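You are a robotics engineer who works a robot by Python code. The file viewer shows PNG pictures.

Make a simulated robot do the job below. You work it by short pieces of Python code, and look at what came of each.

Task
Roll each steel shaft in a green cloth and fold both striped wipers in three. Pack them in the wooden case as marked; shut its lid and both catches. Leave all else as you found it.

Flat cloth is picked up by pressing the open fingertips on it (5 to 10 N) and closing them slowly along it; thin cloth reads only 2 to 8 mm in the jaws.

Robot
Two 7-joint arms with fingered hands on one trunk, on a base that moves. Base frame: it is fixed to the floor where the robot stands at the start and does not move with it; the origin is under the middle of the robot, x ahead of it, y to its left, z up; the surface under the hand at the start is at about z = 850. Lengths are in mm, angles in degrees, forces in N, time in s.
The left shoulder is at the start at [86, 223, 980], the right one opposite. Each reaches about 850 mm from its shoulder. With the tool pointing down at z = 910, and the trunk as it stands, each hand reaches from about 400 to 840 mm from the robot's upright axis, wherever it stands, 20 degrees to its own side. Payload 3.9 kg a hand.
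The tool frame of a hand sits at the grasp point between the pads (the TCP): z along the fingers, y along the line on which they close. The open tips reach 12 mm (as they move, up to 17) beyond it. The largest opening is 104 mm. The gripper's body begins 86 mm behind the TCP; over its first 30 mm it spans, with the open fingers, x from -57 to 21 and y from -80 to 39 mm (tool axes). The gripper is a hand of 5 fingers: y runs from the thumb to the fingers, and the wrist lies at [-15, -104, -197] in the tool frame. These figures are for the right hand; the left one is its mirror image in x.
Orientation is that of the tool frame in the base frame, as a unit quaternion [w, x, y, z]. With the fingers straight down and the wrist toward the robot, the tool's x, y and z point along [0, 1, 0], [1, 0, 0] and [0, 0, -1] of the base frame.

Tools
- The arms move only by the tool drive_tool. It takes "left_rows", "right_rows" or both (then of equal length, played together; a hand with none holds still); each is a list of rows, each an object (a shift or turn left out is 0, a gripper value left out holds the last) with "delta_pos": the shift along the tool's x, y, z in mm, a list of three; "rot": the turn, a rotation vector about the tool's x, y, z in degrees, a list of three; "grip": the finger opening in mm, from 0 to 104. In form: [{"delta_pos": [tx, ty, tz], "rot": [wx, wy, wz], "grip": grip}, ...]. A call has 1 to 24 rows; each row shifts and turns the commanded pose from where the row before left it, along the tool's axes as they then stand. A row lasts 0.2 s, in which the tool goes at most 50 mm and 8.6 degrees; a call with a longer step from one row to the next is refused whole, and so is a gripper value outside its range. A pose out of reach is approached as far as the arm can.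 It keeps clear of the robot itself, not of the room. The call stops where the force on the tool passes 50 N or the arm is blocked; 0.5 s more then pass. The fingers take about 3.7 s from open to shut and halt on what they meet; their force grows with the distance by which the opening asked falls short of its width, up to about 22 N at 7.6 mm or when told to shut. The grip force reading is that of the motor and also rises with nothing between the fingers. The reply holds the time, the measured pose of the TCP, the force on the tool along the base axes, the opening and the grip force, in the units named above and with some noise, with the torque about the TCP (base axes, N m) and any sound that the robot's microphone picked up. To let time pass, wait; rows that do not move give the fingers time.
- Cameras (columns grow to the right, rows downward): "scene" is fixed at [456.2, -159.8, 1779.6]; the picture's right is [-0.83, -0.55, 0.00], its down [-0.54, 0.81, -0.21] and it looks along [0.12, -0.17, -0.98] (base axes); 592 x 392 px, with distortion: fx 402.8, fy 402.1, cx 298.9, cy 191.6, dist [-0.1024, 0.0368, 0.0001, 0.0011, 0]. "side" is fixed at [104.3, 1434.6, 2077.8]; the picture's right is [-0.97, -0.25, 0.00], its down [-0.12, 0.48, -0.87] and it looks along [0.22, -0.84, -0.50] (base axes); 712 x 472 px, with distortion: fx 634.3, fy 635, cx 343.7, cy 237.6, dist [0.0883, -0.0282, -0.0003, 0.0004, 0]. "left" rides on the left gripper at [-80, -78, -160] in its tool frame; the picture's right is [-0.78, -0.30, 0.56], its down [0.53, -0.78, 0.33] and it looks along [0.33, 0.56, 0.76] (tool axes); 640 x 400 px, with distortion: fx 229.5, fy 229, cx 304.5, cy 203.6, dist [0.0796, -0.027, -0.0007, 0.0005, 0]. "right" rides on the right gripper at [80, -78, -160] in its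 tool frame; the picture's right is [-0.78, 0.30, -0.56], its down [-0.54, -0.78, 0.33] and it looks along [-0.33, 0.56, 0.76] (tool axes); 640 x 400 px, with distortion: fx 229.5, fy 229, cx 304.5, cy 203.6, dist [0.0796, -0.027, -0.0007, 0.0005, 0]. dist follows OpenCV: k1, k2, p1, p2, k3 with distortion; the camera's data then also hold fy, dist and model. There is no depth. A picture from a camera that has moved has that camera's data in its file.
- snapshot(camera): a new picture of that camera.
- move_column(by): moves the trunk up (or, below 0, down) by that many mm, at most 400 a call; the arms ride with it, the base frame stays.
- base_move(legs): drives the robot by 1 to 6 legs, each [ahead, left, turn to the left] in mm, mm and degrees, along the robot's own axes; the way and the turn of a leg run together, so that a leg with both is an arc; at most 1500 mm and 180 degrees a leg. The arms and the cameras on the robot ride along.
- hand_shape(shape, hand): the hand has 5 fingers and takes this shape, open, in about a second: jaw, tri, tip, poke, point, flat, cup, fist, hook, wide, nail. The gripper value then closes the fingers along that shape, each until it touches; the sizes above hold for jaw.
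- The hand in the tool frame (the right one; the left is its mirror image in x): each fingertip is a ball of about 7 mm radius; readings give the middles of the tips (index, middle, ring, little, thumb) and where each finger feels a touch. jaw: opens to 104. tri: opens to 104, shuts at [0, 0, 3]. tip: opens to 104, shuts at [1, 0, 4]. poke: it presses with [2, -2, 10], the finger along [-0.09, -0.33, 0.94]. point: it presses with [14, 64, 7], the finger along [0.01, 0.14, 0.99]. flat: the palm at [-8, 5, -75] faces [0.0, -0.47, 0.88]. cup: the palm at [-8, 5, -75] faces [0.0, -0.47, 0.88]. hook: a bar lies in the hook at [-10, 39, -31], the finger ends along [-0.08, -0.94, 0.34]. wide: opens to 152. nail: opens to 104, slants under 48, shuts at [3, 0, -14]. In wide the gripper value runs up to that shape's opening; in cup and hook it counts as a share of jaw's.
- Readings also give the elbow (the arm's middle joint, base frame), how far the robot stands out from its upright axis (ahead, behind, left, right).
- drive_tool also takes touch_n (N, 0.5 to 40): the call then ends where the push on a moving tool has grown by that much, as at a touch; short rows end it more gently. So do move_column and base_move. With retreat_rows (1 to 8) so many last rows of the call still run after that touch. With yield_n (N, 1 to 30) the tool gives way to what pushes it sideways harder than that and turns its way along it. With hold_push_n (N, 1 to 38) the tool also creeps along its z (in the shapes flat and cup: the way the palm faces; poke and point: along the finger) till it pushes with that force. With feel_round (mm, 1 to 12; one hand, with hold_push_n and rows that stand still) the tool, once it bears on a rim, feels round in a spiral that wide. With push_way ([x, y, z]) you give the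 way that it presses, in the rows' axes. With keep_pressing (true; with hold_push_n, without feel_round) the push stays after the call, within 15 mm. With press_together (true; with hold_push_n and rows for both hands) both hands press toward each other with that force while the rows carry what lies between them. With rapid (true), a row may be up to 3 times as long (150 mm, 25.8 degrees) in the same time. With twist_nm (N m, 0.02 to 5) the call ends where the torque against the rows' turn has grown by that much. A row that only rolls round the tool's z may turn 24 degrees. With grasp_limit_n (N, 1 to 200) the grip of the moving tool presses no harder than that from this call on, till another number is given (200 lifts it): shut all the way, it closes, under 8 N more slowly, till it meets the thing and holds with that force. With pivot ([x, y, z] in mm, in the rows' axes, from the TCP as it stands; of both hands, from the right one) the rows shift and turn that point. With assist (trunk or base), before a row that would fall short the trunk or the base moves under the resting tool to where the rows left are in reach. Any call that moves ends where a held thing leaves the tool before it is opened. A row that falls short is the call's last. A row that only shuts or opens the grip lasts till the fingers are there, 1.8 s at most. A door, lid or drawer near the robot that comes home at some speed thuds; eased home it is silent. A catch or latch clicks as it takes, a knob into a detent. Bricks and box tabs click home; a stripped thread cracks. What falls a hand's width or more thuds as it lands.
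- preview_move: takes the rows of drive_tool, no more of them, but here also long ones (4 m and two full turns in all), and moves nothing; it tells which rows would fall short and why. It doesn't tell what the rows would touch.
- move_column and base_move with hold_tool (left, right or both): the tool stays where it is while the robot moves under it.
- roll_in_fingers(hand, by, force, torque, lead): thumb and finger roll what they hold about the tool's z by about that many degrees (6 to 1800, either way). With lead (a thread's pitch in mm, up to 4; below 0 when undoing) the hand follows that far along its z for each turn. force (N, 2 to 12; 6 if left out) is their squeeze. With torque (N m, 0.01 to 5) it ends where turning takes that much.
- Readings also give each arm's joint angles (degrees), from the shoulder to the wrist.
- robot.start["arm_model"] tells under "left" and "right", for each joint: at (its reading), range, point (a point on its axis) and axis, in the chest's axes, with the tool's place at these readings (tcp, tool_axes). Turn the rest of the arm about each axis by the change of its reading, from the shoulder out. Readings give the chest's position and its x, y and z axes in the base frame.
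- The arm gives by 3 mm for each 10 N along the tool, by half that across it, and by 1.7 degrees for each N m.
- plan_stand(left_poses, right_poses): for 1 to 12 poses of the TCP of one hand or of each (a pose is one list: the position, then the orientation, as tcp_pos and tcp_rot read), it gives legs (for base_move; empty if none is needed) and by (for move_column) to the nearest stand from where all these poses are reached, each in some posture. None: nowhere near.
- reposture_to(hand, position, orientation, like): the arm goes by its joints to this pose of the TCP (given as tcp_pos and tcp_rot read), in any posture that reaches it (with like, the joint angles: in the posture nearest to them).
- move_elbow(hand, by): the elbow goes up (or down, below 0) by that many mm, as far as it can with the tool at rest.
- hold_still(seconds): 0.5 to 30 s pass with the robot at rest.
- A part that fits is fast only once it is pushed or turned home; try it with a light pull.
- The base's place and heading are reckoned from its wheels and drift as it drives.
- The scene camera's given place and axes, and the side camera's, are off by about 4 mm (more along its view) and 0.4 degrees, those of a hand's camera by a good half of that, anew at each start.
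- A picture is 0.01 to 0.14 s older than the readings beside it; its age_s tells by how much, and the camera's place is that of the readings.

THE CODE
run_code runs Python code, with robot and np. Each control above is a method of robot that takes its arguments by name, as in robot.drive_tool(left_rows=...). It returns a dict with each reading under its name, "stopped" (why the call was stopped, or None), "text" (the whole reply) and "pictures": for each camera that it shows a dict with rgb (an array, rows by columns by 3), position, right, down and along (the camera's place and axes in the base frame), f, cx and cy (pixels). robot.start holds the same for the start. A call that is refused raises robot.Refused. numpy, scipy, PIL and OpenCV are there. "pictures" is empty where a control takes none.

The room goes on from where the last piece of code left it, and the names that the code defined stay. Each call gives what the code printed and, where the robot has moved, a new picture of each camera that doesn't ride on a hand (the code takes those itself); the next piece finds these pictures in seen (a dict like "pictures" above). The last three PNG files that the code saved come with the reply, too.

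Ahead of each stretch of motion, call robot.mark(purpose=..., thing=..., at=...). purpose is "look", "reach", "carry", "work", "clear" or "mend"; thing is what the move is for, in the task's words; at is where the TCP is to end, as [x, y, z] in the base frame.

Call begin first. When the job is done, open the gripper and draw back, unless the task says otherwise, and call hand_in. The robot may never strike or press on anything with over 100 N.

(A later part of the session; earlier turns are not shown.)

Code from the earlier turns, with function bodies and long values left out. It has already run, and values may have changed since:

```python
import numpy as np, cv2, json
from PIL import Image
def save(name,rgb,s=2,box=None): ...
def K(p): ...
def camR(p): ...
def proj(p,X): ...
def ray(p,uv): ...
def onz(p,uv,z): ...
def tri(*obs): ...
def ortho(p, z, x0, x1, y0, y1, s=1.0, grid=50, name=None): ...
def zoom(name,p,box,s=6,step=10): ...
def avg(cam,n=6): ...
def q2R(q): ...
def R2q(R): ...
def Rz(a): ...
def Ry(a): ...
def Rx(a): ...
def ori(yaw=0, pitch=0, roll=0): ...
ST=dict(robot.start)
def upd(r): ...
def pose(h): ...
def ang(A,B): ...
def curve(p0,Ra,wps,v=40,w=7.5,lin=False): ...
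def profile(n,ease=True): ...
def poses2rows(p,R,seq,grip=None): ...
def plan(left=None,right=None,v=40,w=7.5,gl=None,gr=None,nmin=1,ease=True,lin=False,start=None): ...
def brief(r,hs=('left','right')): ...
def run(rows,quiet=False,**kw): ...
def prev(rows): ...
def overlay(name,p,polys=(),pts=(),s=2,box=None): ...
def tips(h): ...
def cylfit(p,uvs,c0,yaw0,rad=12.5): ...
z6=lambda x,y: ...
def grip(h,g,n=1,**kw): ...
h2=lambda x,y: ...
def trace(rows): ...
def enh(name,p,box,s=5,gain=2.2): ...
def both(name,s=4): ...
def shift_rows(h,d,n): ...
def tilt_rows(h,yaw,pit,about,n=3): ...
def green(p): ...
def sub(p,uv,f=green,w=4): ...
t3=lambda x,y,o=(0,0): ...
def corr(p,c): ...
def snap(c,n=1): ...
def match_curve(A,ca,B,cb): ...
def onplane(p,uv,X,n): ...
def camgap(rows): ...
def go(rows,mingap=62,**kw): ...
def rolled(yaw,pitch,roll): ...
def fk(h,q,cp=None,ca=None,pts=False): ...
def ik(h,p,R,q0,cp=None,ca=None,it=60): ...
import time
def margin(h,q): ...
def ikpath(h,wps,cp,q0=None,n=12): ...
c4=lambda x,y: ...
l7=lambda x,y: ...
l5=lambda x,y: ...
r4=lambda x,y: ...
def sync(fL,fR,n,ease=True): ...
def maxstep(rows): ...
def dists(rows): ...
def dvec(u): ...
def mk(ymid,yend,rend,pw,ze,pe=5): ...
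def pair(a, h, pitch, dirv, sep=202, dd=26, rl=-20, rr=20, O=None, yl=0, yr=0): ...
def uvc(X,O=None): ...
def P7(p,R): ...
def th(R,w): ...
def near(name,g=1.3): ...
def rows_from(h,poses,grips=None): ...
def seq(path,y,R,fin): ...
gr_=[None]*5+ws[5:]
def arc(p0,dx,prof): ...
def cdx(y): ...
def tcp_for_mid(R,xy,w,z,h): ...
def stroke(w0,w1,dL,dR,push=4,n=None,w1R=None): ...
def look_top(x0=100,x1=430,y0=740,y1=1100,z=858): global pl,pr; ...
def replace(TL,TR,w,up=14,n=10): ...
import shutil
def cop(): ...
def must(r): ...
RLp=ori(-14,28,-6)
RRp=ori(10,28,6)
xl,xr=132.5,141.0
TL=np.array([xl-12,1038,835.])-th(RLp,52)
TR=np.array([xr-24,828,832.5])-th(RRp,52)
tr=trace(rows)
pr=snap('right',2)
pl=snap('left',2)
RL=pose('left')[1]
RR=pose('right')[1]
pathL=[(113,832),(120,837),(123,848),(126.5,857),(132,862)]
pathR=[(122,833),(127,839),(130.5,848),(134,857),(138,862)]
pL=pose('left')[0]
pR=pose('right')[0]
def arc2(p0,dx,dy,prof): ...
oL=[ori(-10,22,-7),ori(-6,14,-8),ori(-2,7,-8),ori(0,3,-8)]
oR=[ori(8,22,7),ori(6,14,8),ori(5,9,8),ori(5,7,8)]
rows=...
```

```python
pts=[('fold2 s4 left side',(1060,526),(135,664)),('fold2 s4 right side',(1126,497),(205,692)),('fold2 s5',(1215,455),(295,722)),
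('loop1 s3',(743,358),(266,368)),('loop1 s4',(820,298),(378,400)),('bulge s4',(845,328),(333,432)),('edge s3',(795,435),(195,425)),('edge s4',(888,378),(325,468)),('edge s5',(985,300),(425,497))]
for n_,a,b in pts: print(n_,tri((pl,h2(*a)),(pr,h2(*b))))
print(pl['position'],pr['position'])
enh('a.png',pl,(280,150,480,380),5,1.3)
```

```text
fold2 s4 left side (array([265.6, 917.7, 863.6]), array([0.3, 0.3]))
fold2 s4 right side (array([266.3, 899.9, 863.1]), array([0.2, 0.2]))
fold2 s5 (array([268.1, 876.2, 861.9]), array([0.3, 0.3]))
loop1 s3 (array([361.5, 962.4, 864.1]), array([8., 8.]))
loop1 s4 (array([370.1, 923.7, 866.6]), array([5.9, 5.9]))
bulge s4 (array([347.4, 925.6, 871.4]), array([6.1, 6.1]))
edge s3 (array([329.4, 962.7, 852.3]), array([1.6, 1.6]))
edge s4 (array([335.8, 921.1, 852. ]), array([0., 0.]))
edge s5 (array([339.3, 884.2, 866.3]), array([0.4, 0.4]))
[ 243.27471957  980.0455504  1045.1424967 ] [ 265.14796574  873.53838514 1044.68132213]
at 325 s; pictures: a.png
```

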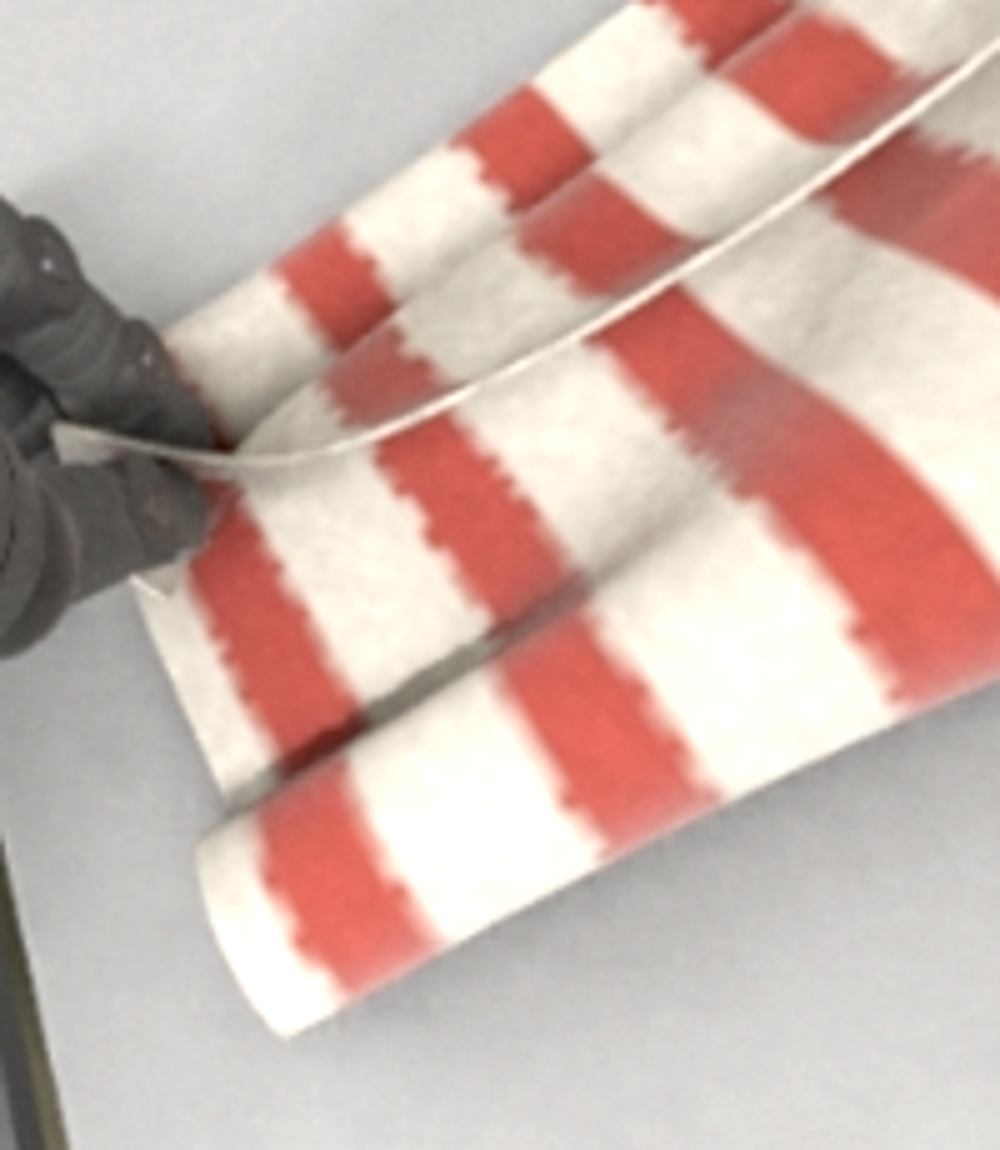

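```python
RL=pose('left')[1]; RR=pose('right')[1]
WL=[((305,1035,903),RL),((275,1034,903),RL)]; WR=[((335,829,908),RR),((298,830,908),RR)]
robot.mark(purpose='mend',thing='red striped wiper (smooth the second fold)',at=[331,1034,881])
r=must(go(plan(left=WL,right=WR,v=16),quiet=True))
look_top(150,430,z=860); shutil.copy('c.png','b.png')
WL=[((300,1034,886),RL),((331,1034,880),RL)]; WR=[((330,830,888),RR),((368,830,884),RR)]
r=must(go(plan(left=WL,right=WR,v=16))); look_top(150,430,z=860); save('a.png',pl['rgb'],2)
```

```text
t 328.6 stopped: None base [-416.0, 897.2, -0.2] trunk [-149.0, 242.0]
  left [331.6, 1034.2, 879.7] ypr [-0.2  3.  -8. ] F [0.2, -0.3, 0.1] T [0.02, 0.03, 0.01] w 0.0 gf 10.3 j [ 100.   24.  -76.   61. -117.   64. -139.] el [-39.0, 1237.0, 1018.0]
  right [368.8, 830.4, 883.9] ypr [5.  7.  8.2] F [0.1, 0.7, -0.2] T [-0.04, 0.02, -0.02] w 0.0 gf 10.2 j [ 94.   8. -55.  44.  48. -63.  28.] el [-22.0, 648.0, 989.0]
   | left joints allow a turn about the tool's z of: [20.0, -60.0]
   | right joints allow a turn about the tool's z of: [40.0, -30.0]
at 329 s; pictures: scene, side, b.png, c.png, a.png
```

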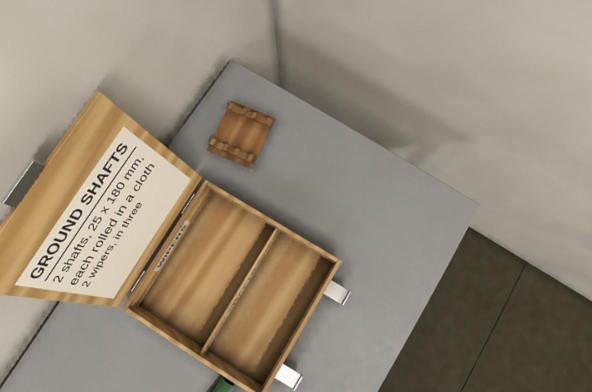

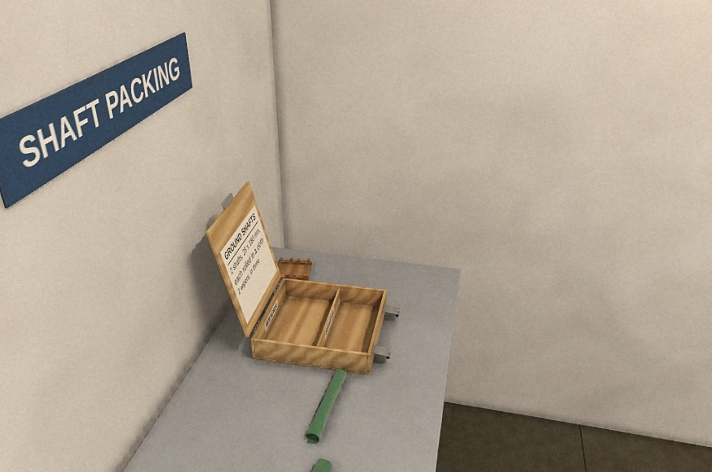

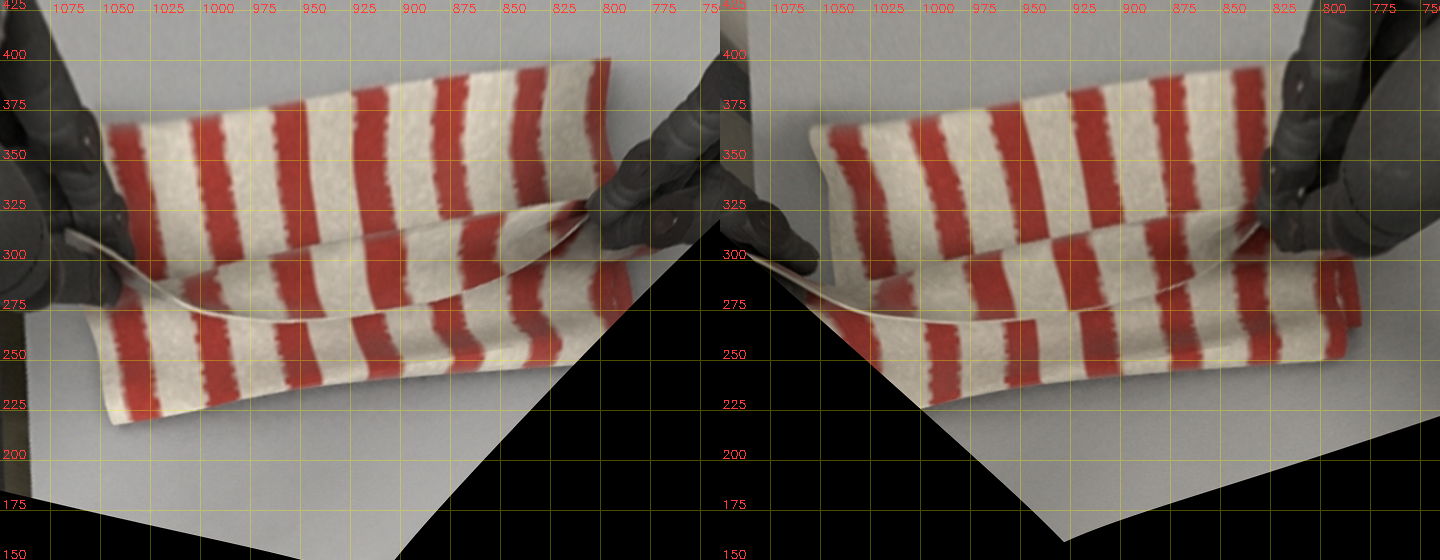

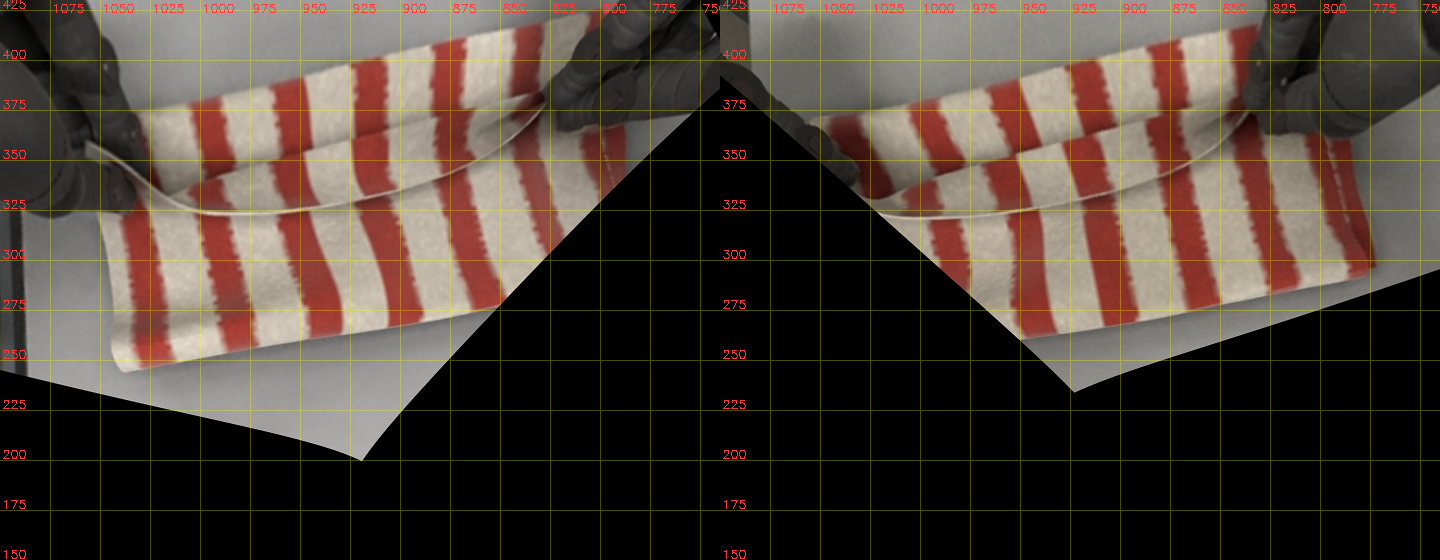

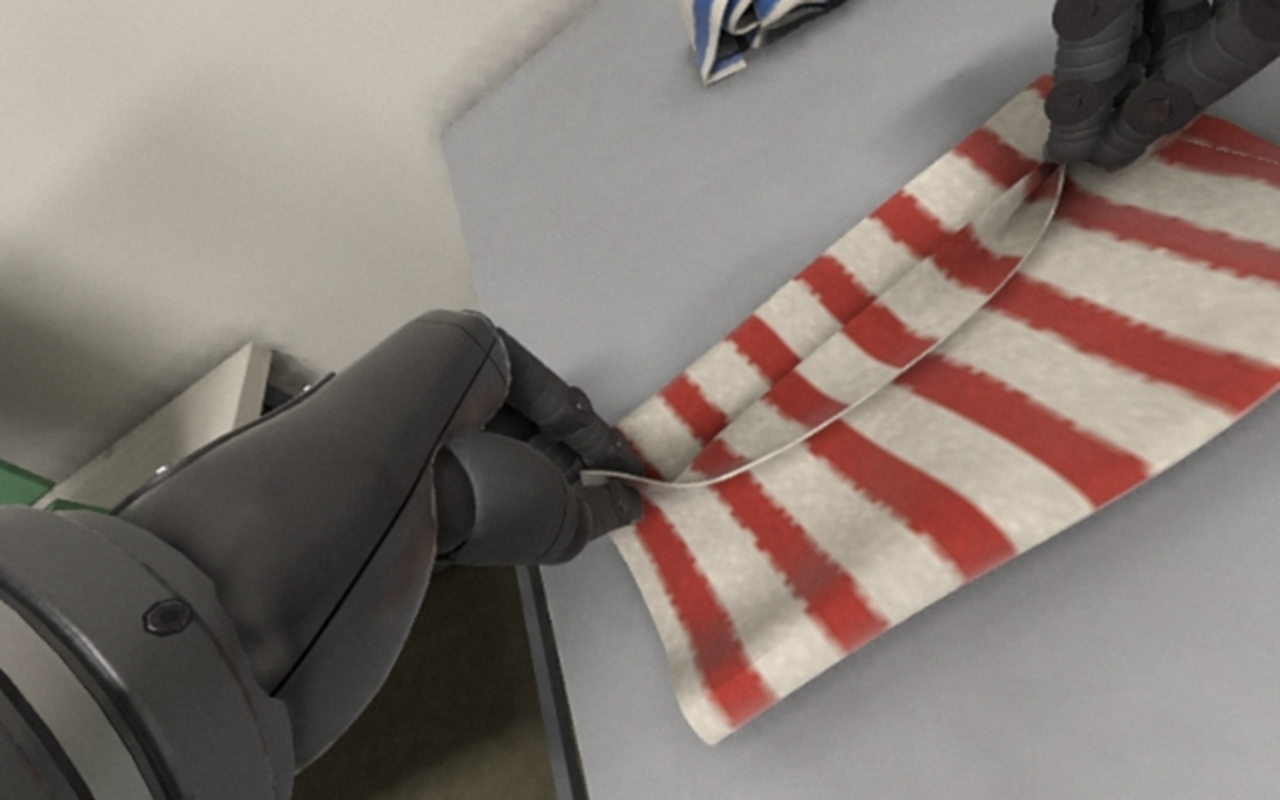

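```python
pL,RL=pose('left'); pR,RR=pose('right')
rel={'left_rows':shift_rows('left',(6,0,3),3),'right_rows':shift_rows('right',(3,0,3),3)}
for k in rel: rel[k][0]['grip']=44.0
st={h:trace(rel)[h][-1] for h in('left','right')}
rows=plan(left=[(pL+[14,0,30],RL),((330,1025,960),ori(0,10,-8))],right=[(pR+[8,0,30],ori(5,10,8)),((360,825,960),ori(5,12,8))],v=20,start=st)
rows={k:rel[k]+rows[k] for k in rows}
robot.mark(purpose='clear',thing='red striped wiper',at=[330,1025,960])
r=must(go(rows)); time.sleep(1); look_top(180,460,z=860); save('a.png',pl['rgb'],2)
```

```text
t 330.9 stopped: None base [-416.0, 897.2, -0.2] trunk [-149.0, 242.0]
  left [330.0, 1024.7, 959.6] ypr [ 0.4  9.7 -8.1] F [0.4, -0.5, -0.3] T [0.06, 0.04, 0.05] w 43.7 gf 0.1 j [ 106.   25.  -76.   66. -119.   66. -135.] el [-42.0, 1242.0, 1051.0]
  right [360.1, 824.5, 959.9] ypr [ 4.9 12.   8.2] F [0.1, 0.4, 0.2] T [-0.05, 0.03, -0.04] w 44.2 gf 0.2 j [ 98.  12. -55.  53.  48. -67.  31.] el [-23.0, 627.0, 1013.0]
   | left joints allow a turn about the tool's z of: [20.0, -70.0]
   | right joints allow a turn about the tool's z of: [50.0, -40.0]
at 331 s; pictures: scene, side, c.png, a.png
```

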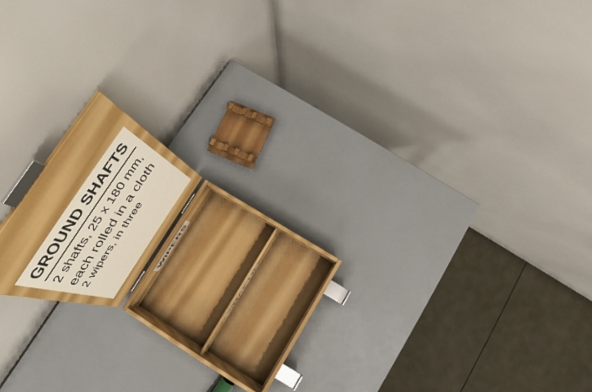

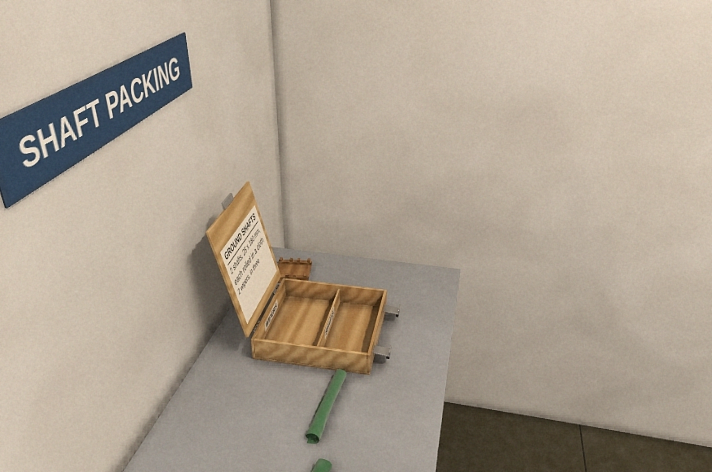

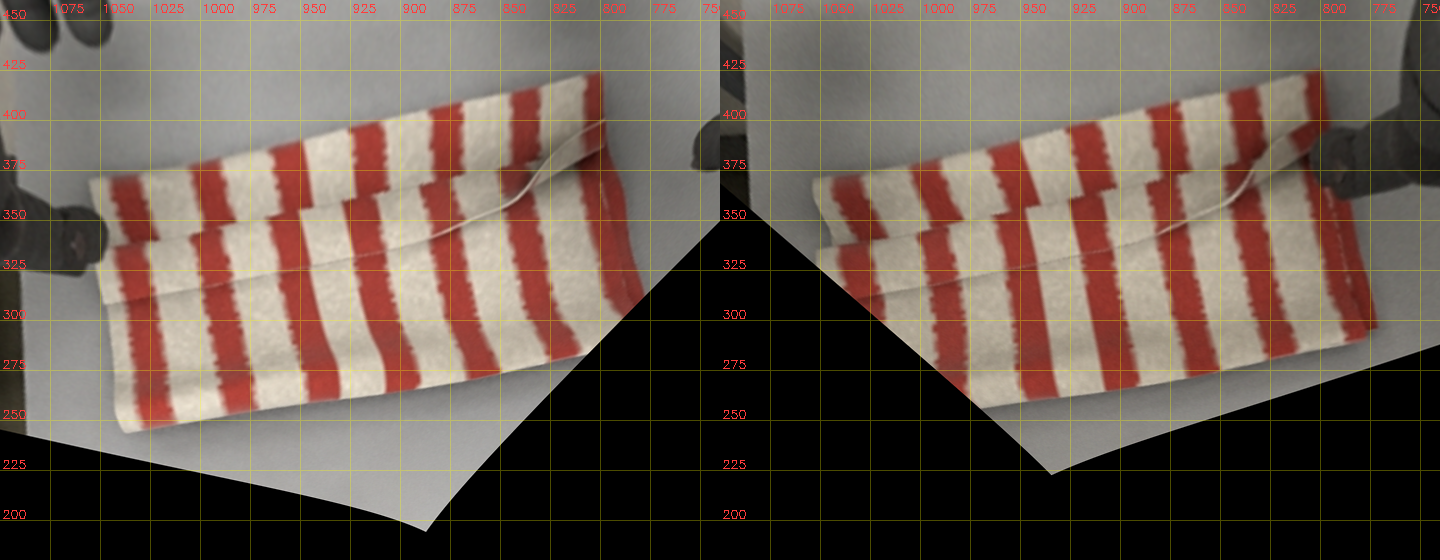

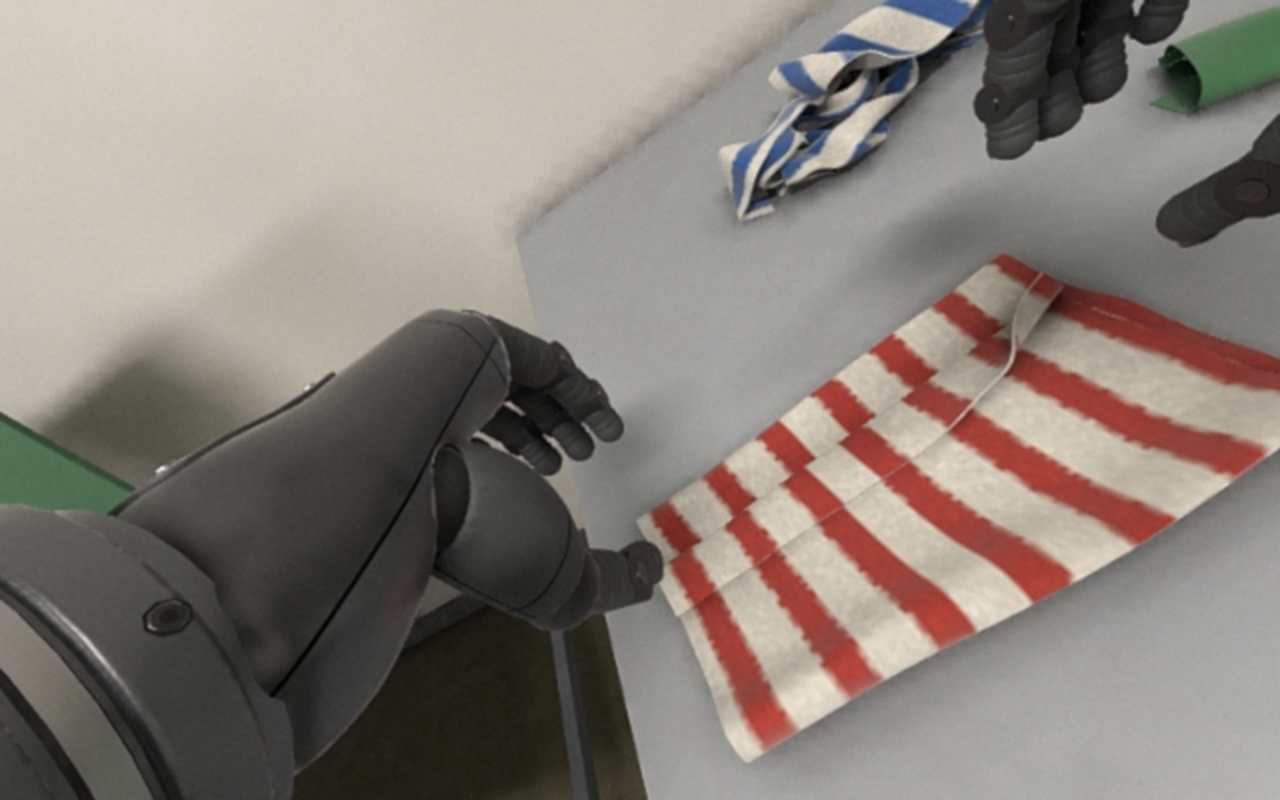

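```python
pl=snap('left',3); pr=snap('right',3)
enh('a.png',pl,(310,120,560,330),5,1.1); enh('b.png',pr,(0,130,300,330),4,1.4); print(pl['position'],pr['position'])
```

```text
[ 225.03865034  968.63904865 1111.61605223] [ 242.40054421  869.32526481 1111.36123738]
at 331 s; pictures: a.png, b.png
```

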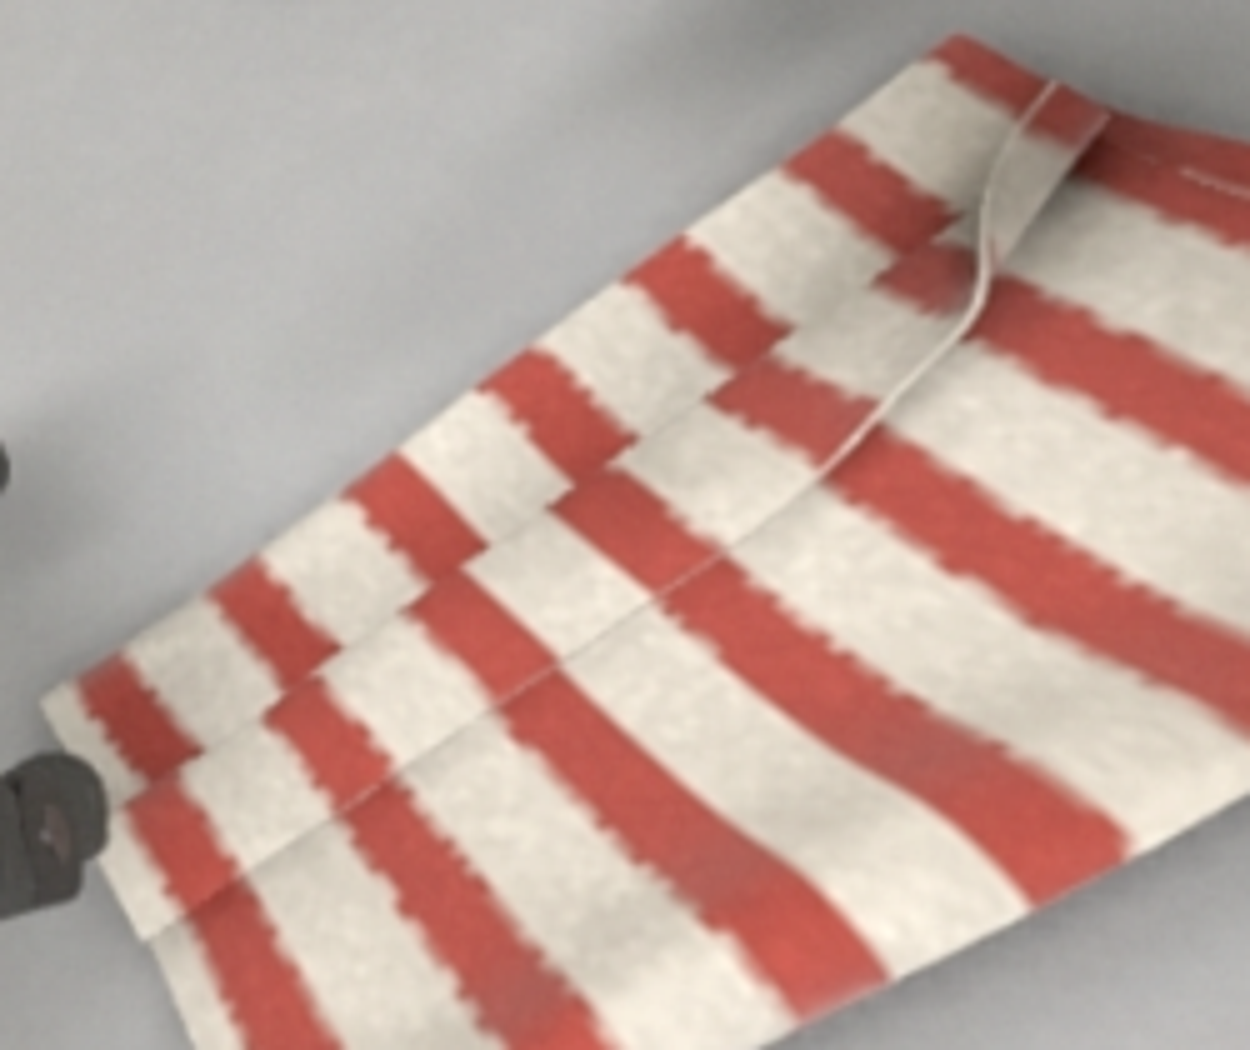

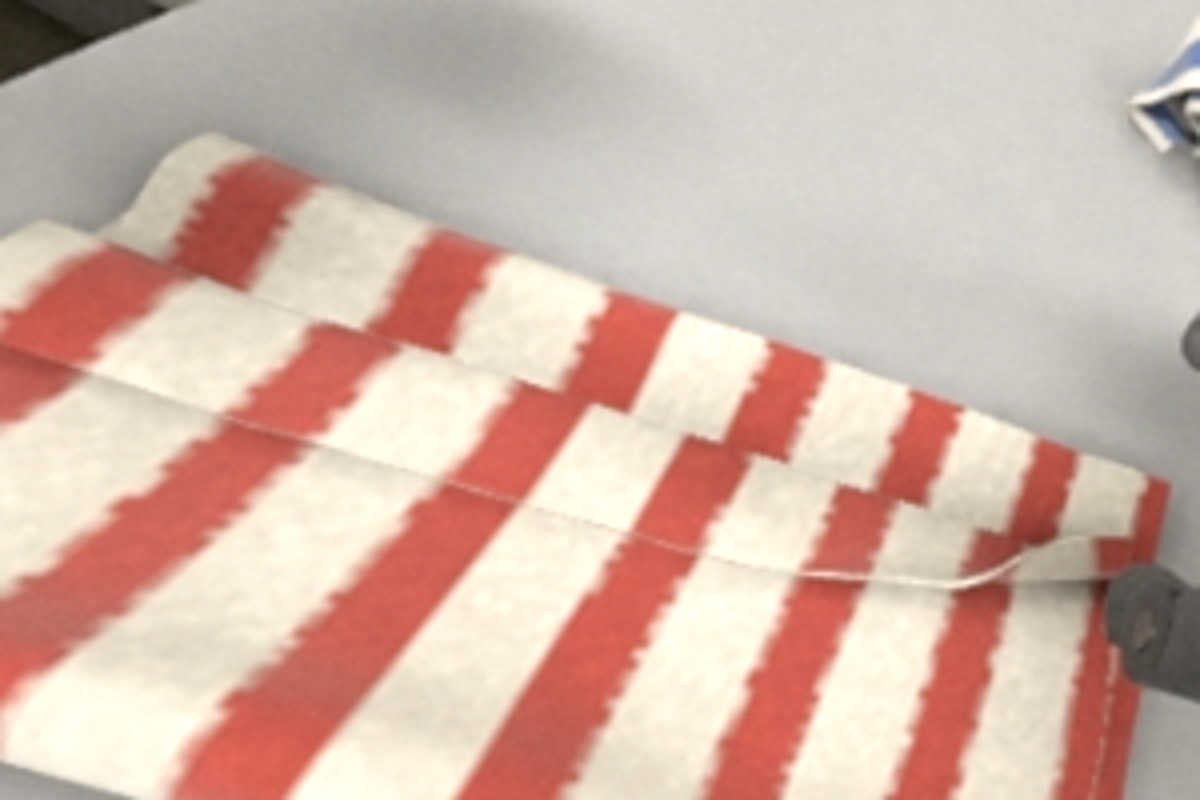

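```python
l5=lambda x,y:(310+x/5-.5,120+y/5-.5); r4=lambda x,y:(x/4-.5,130+y/4-.5)
for a,b in [((392,778),(326,438)),((556,662),(525,498)),((718,550),(703,555)),((880,402),(866,574))]: print(tri((pl,l5(*a)),(pr,r4(*b))))
E=tri((pl,l5(556,662)),(pr,r4(525,498)))[0]
u11=np.array([np.cos(np.radians(11)),np.sin(np.radians(11)),0]); v11=np.array([-u11[1],u11[0],0])
RLs=ori(11,2,-1)
Fm=E+v11*22+u11*7   # middle finger
TL=Fm-RLs@np.array([11,27.5,4]); TL[2]=869.5; print(TL)
rows=plan(left=[(TL+[0,0,22],RLs),(TL,RLs)],right=[((345,715,960),ori(5,12,4))],v=22,gl=40)
robot.mark(purpose='mend',thing='red striped wiper (turn the hem out)',at=TL.round().tolist())
r=must(go(rows)); F0={h:(np.array(ST[h+'_contact_force']),np.array(ST[h+'_ft_torque'])) for h in('left','right')}
print(tips('left').round(1)); pl=snap('left',2); save('a.png',pl['rgb'],2)
```

```text
(array([326.4, 986.9, 843. ]), array([1.3, 1.3]))
(array([332.3, 944.8, 850. ]), array([0.7, 0.7]))
(array([341. , 905.1, 847.3]), array([0.1, 0.1]))
(array([349.7, 868. , 861.5]), array([0.1, 0.1]))
[309.93695919 951.7317718  869.5       ]
t 333.8 stopped: None base [-416.0, 897.2, -0.2] trunk [-149.0, 242.0]
  left [309.6, 952.0, 870.7] ypr [11.   2.3 -1.2] F [0.4, -0.3, -0.2] T [0.05, 0.05, 0.05] w 40.5 gf 0.0 j [ 104.   11.  -84.   60. -126.   76. -117.] el [-21.0, 1164.0, 1033.0]
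  right [344.6, 715.2, 961.1] ypr [ 4.9 11.9  3.9] F [0.8, 0.8, -0.2] T [-0.08, 0.07, -0.05] w 44.2 gf 0.0 j [ 97.  25. -54.  62.  51. -71.  25.] el [-44.0, 553.0, 1004.0]
   | left joints allow a turn about the tool's z of: [40.0, -40.0]
   | right joints allow a turn about the tool's z of: [70.0, -50.0]
[[ 336.9  950.7  868.3]
 [ 333.9  967.5  868. ]
 [ 332.2  985.   871.6]
 [ 330.  1000.   883.8]
 [ 282.   946.9  867. ]]
at 334 s; pictures: scene, side, a.png
```

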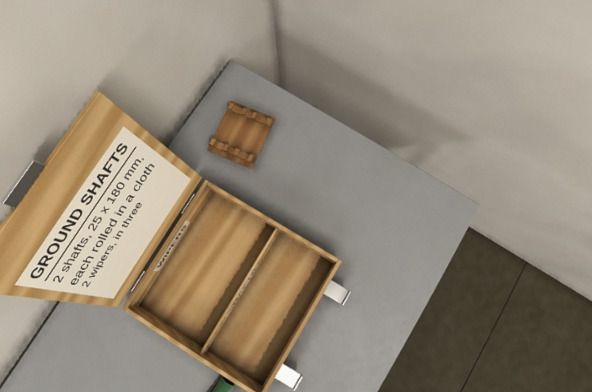

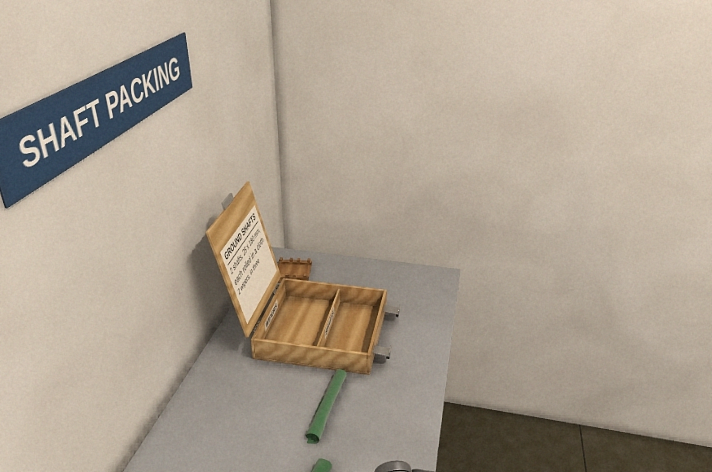

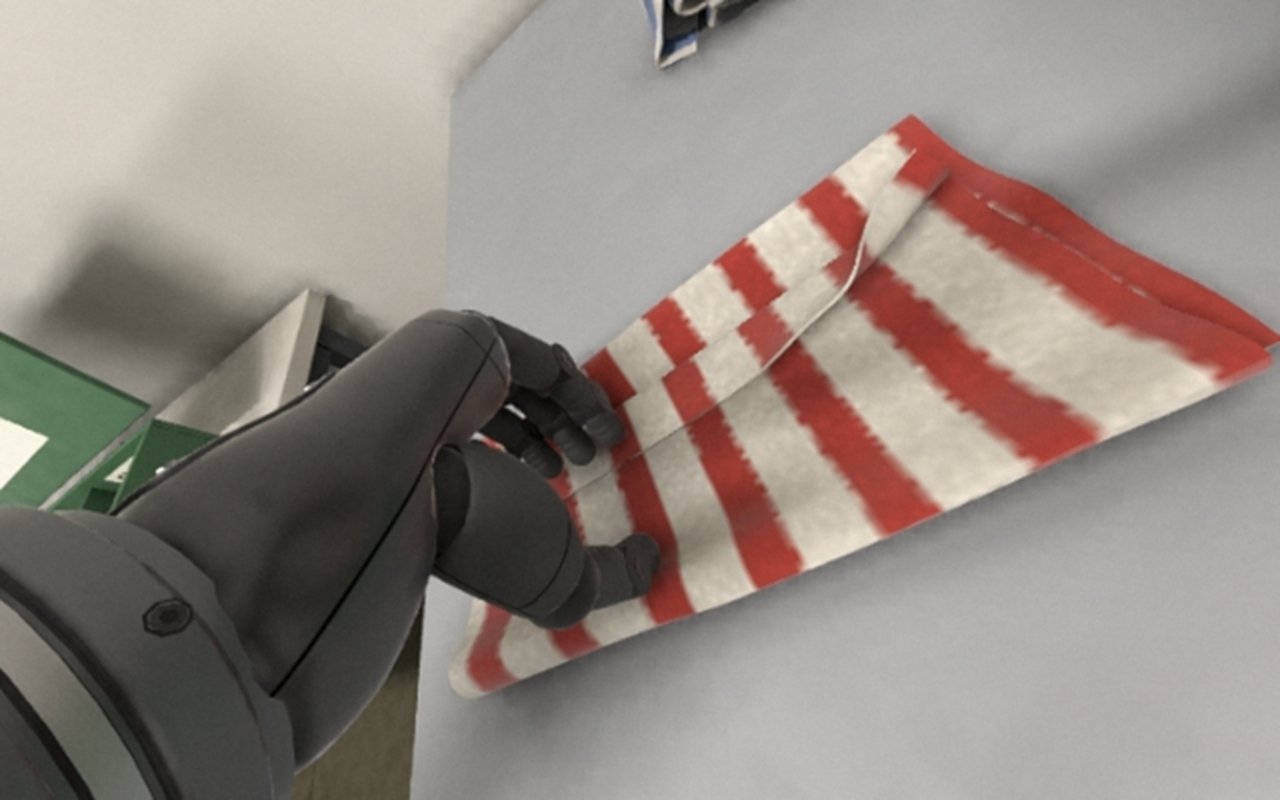

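```python
r=must(run({'left_rows':shift_rows('left',-u11*5+[0,0,-4],2)+[{}]*3},hold_push_n=4,quiet=True)); cop()
n=11
rows={'left_rows':shift_rows('left',u11*28,n)+[{}]}
for i in range(n): rows['left_rows'][i]['grip']=40+56*(i+1)/n
r=must(run(rows,hold_push_n=4)); cop(); print(tips('left').round(1))
pl=snap('left',2); save('a.png',pl['rgb'],2); pr=snap('right',2); save('b.png',pr['rgb'],2)
```

```text
left F [ 0.8 -0.2  5. ] cop x mm -26
right F [ 0.  -0.1  0.3] cop x mm -135
t 338.1 stopped: None base [-416.0, 897.2, -0.2] trunk [-149.0, 242.0]
  left [331.0, 955.4, 864.1] ypr [10.9  2.1 -1.3] F [-0.7, 0.0, 3.1] T [-0.04, 0.17, 0.02] w 96.6 gf 0.0 j [ 103.    8.  -84.   51. -125.   72. -122.] el [-19.0, 1145.0, 1031.0]
   | left joints allow a turn about the tool's z of: [30.0, -30.0]
left F [ 0.8 -0.2  5. ] cop x mm -26
right F [ 0.  -0.1  0.3] cop x mm 65
[[ 385.8  959.7  861.9]
 [ 382.6  976.1  862.2]
 [ 379.6  992.9  865.5]
 [ 374.  1007.   882.2]
 [ 275.6  944.5  860.9]]
at 338 s; pictures: scene, side, a.png, b.png
```

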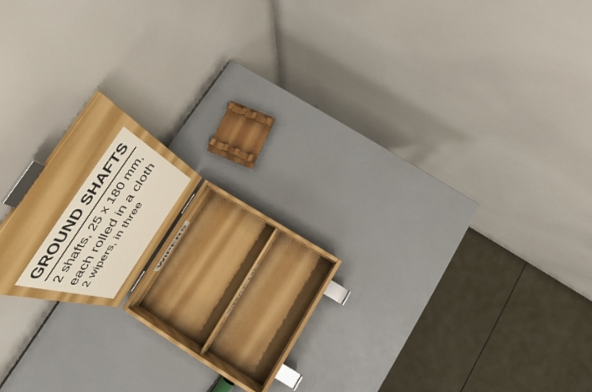

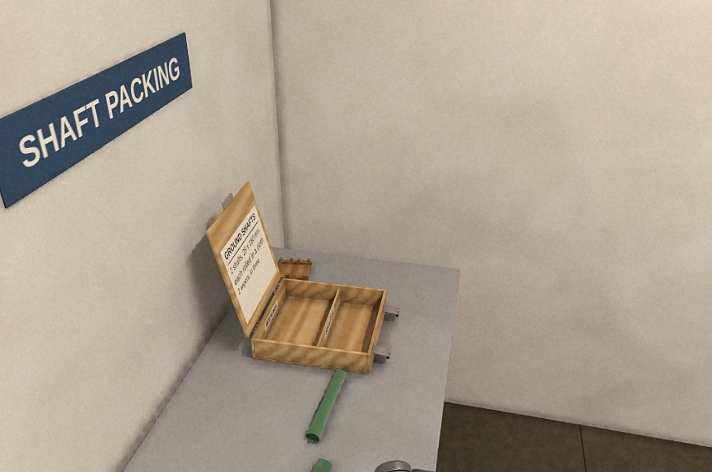

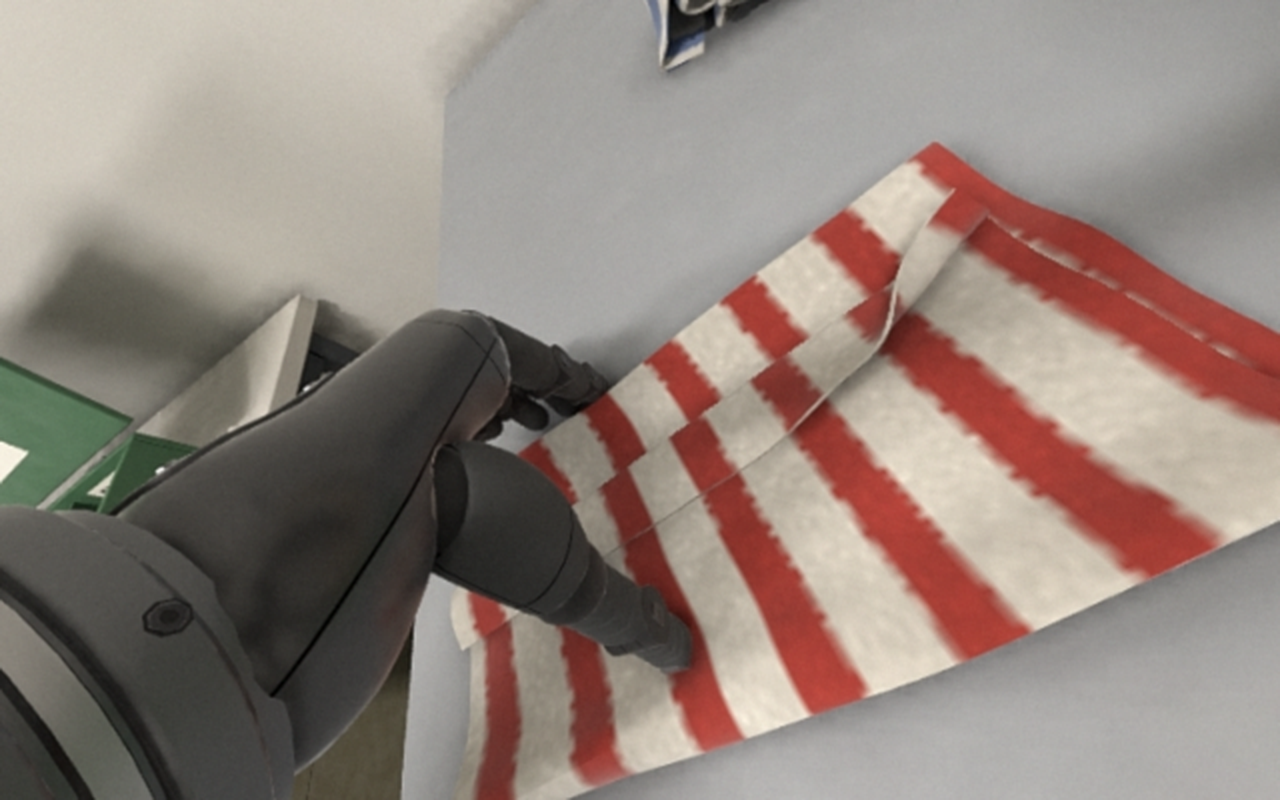

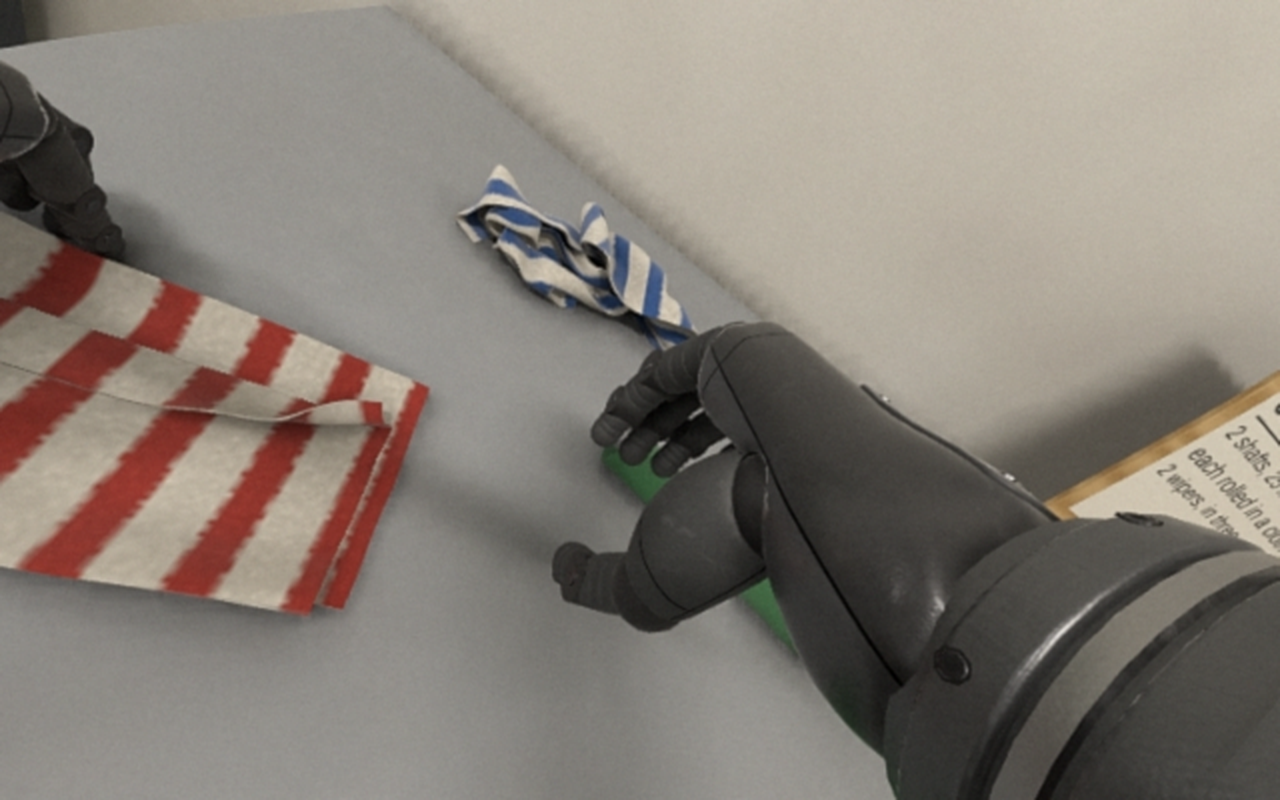

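```python
a=ortho(pl,857,200,460,740,1100,2.5,grid=25); b=ortho(pr,857,200,460,740,1100,2.5,grid=25)
Image.fromarray(np.hstack([a,b])).save('c.png')
for nm,uv in [('edge s3R',(655,524)),('edge s4R',(738,470)),('crease s3',(615,475)),('crease s4',(688,422)),('fold2 s3',(722,743)),('fold2 s4',(838,705))]:
    print(nm,onz(pl,h2(*uv),859).round(1))
```

```text
edge s3R [314.  944.2 859. ]
edge s4R [324.4 907.1 859. ]
crease s3 [339.5 959.  859. ]
crease s4 [350.6 921.3 859. ]
fold2 s3 [245.8 935.1 859. ]
fold2 s4 [252.5 899.4 859. ]
at 338 s; pictures: c.png
```

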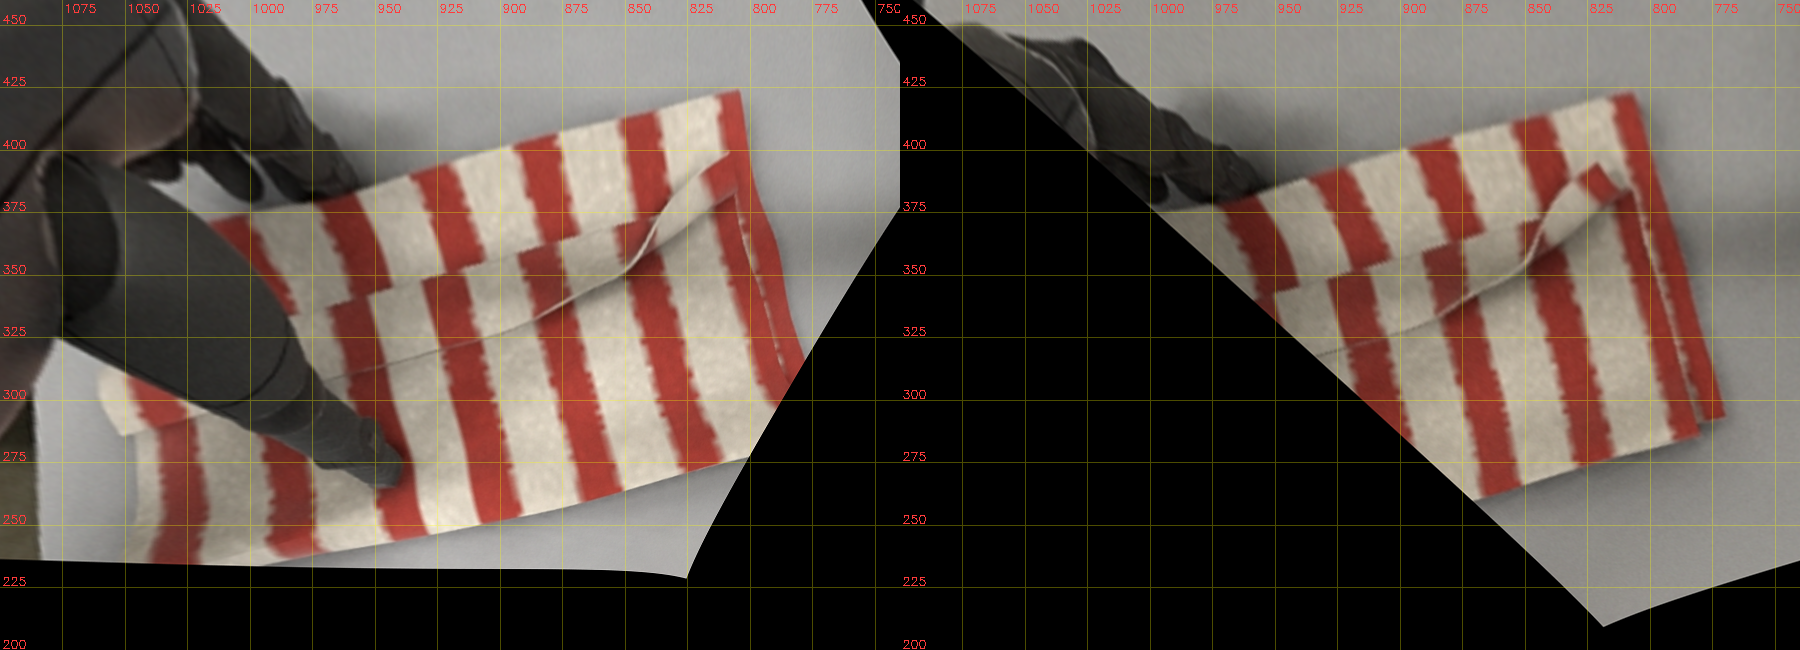

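```python
RLs=ori(12,0.2,-2)
Fm=np.array([314,944.2,0])+v11*16+u11*7
TL=Fm-RLs@np.array([11,32,4]); TL[2]=867.5; pL=pose('left')[0]
rows=plan(left=[(pL+[0,0,22],RLs),(TL+[0,0,20],RLs),(TL,RLs)],v=16,nmin=12,lin=True); rows['left_rows'][1]['grip']=50.0
r=go(rows)
if r.get('stopped'): print('stopped')
else:
    F0['left']=(np.array([.3,-.35,-.2]),np.array([.05,.04,.05]))
    r=must(run({'left_rows':[{}]*4},hold_push_n=4,quiet=True)); cop(); print(tips('left').round(1))
pl=snap('left',2); enh('a.png',pl,(230,150,450,370),4,1.2)
```

```text
t 340.9 stopped: None base [-416.0, 897.2, -0.2] trunk [-149.0, 242.0]
  left [289.1, 943.9, 865.9] ypr [12.   0.4 -1.8] F [0.7, 0.1, 1.6] T [0.05, 0.08, 0.04] w 49.7 gf 0.1 j [ 104.   12.  -84.   64. -125.   79. -113.] el [-21.0, 1169.0, 1033.0]
   | left joints allow a turn about the tool's z of: [40.0, -50.0]
left F [-0.2 -0.2  3.3] cop x mm -20
right F [-0.2 -0.6  0.1] cop x mm 142
[[322.2 945.  861.3]
 [318.3 960.9 861.1]
 [315.8 977.4 865.3]
 [315.1 992.3 876.5]
 [257.1 937.4 861.9]]
at 342 s; pictures: scene, side, a.png
```

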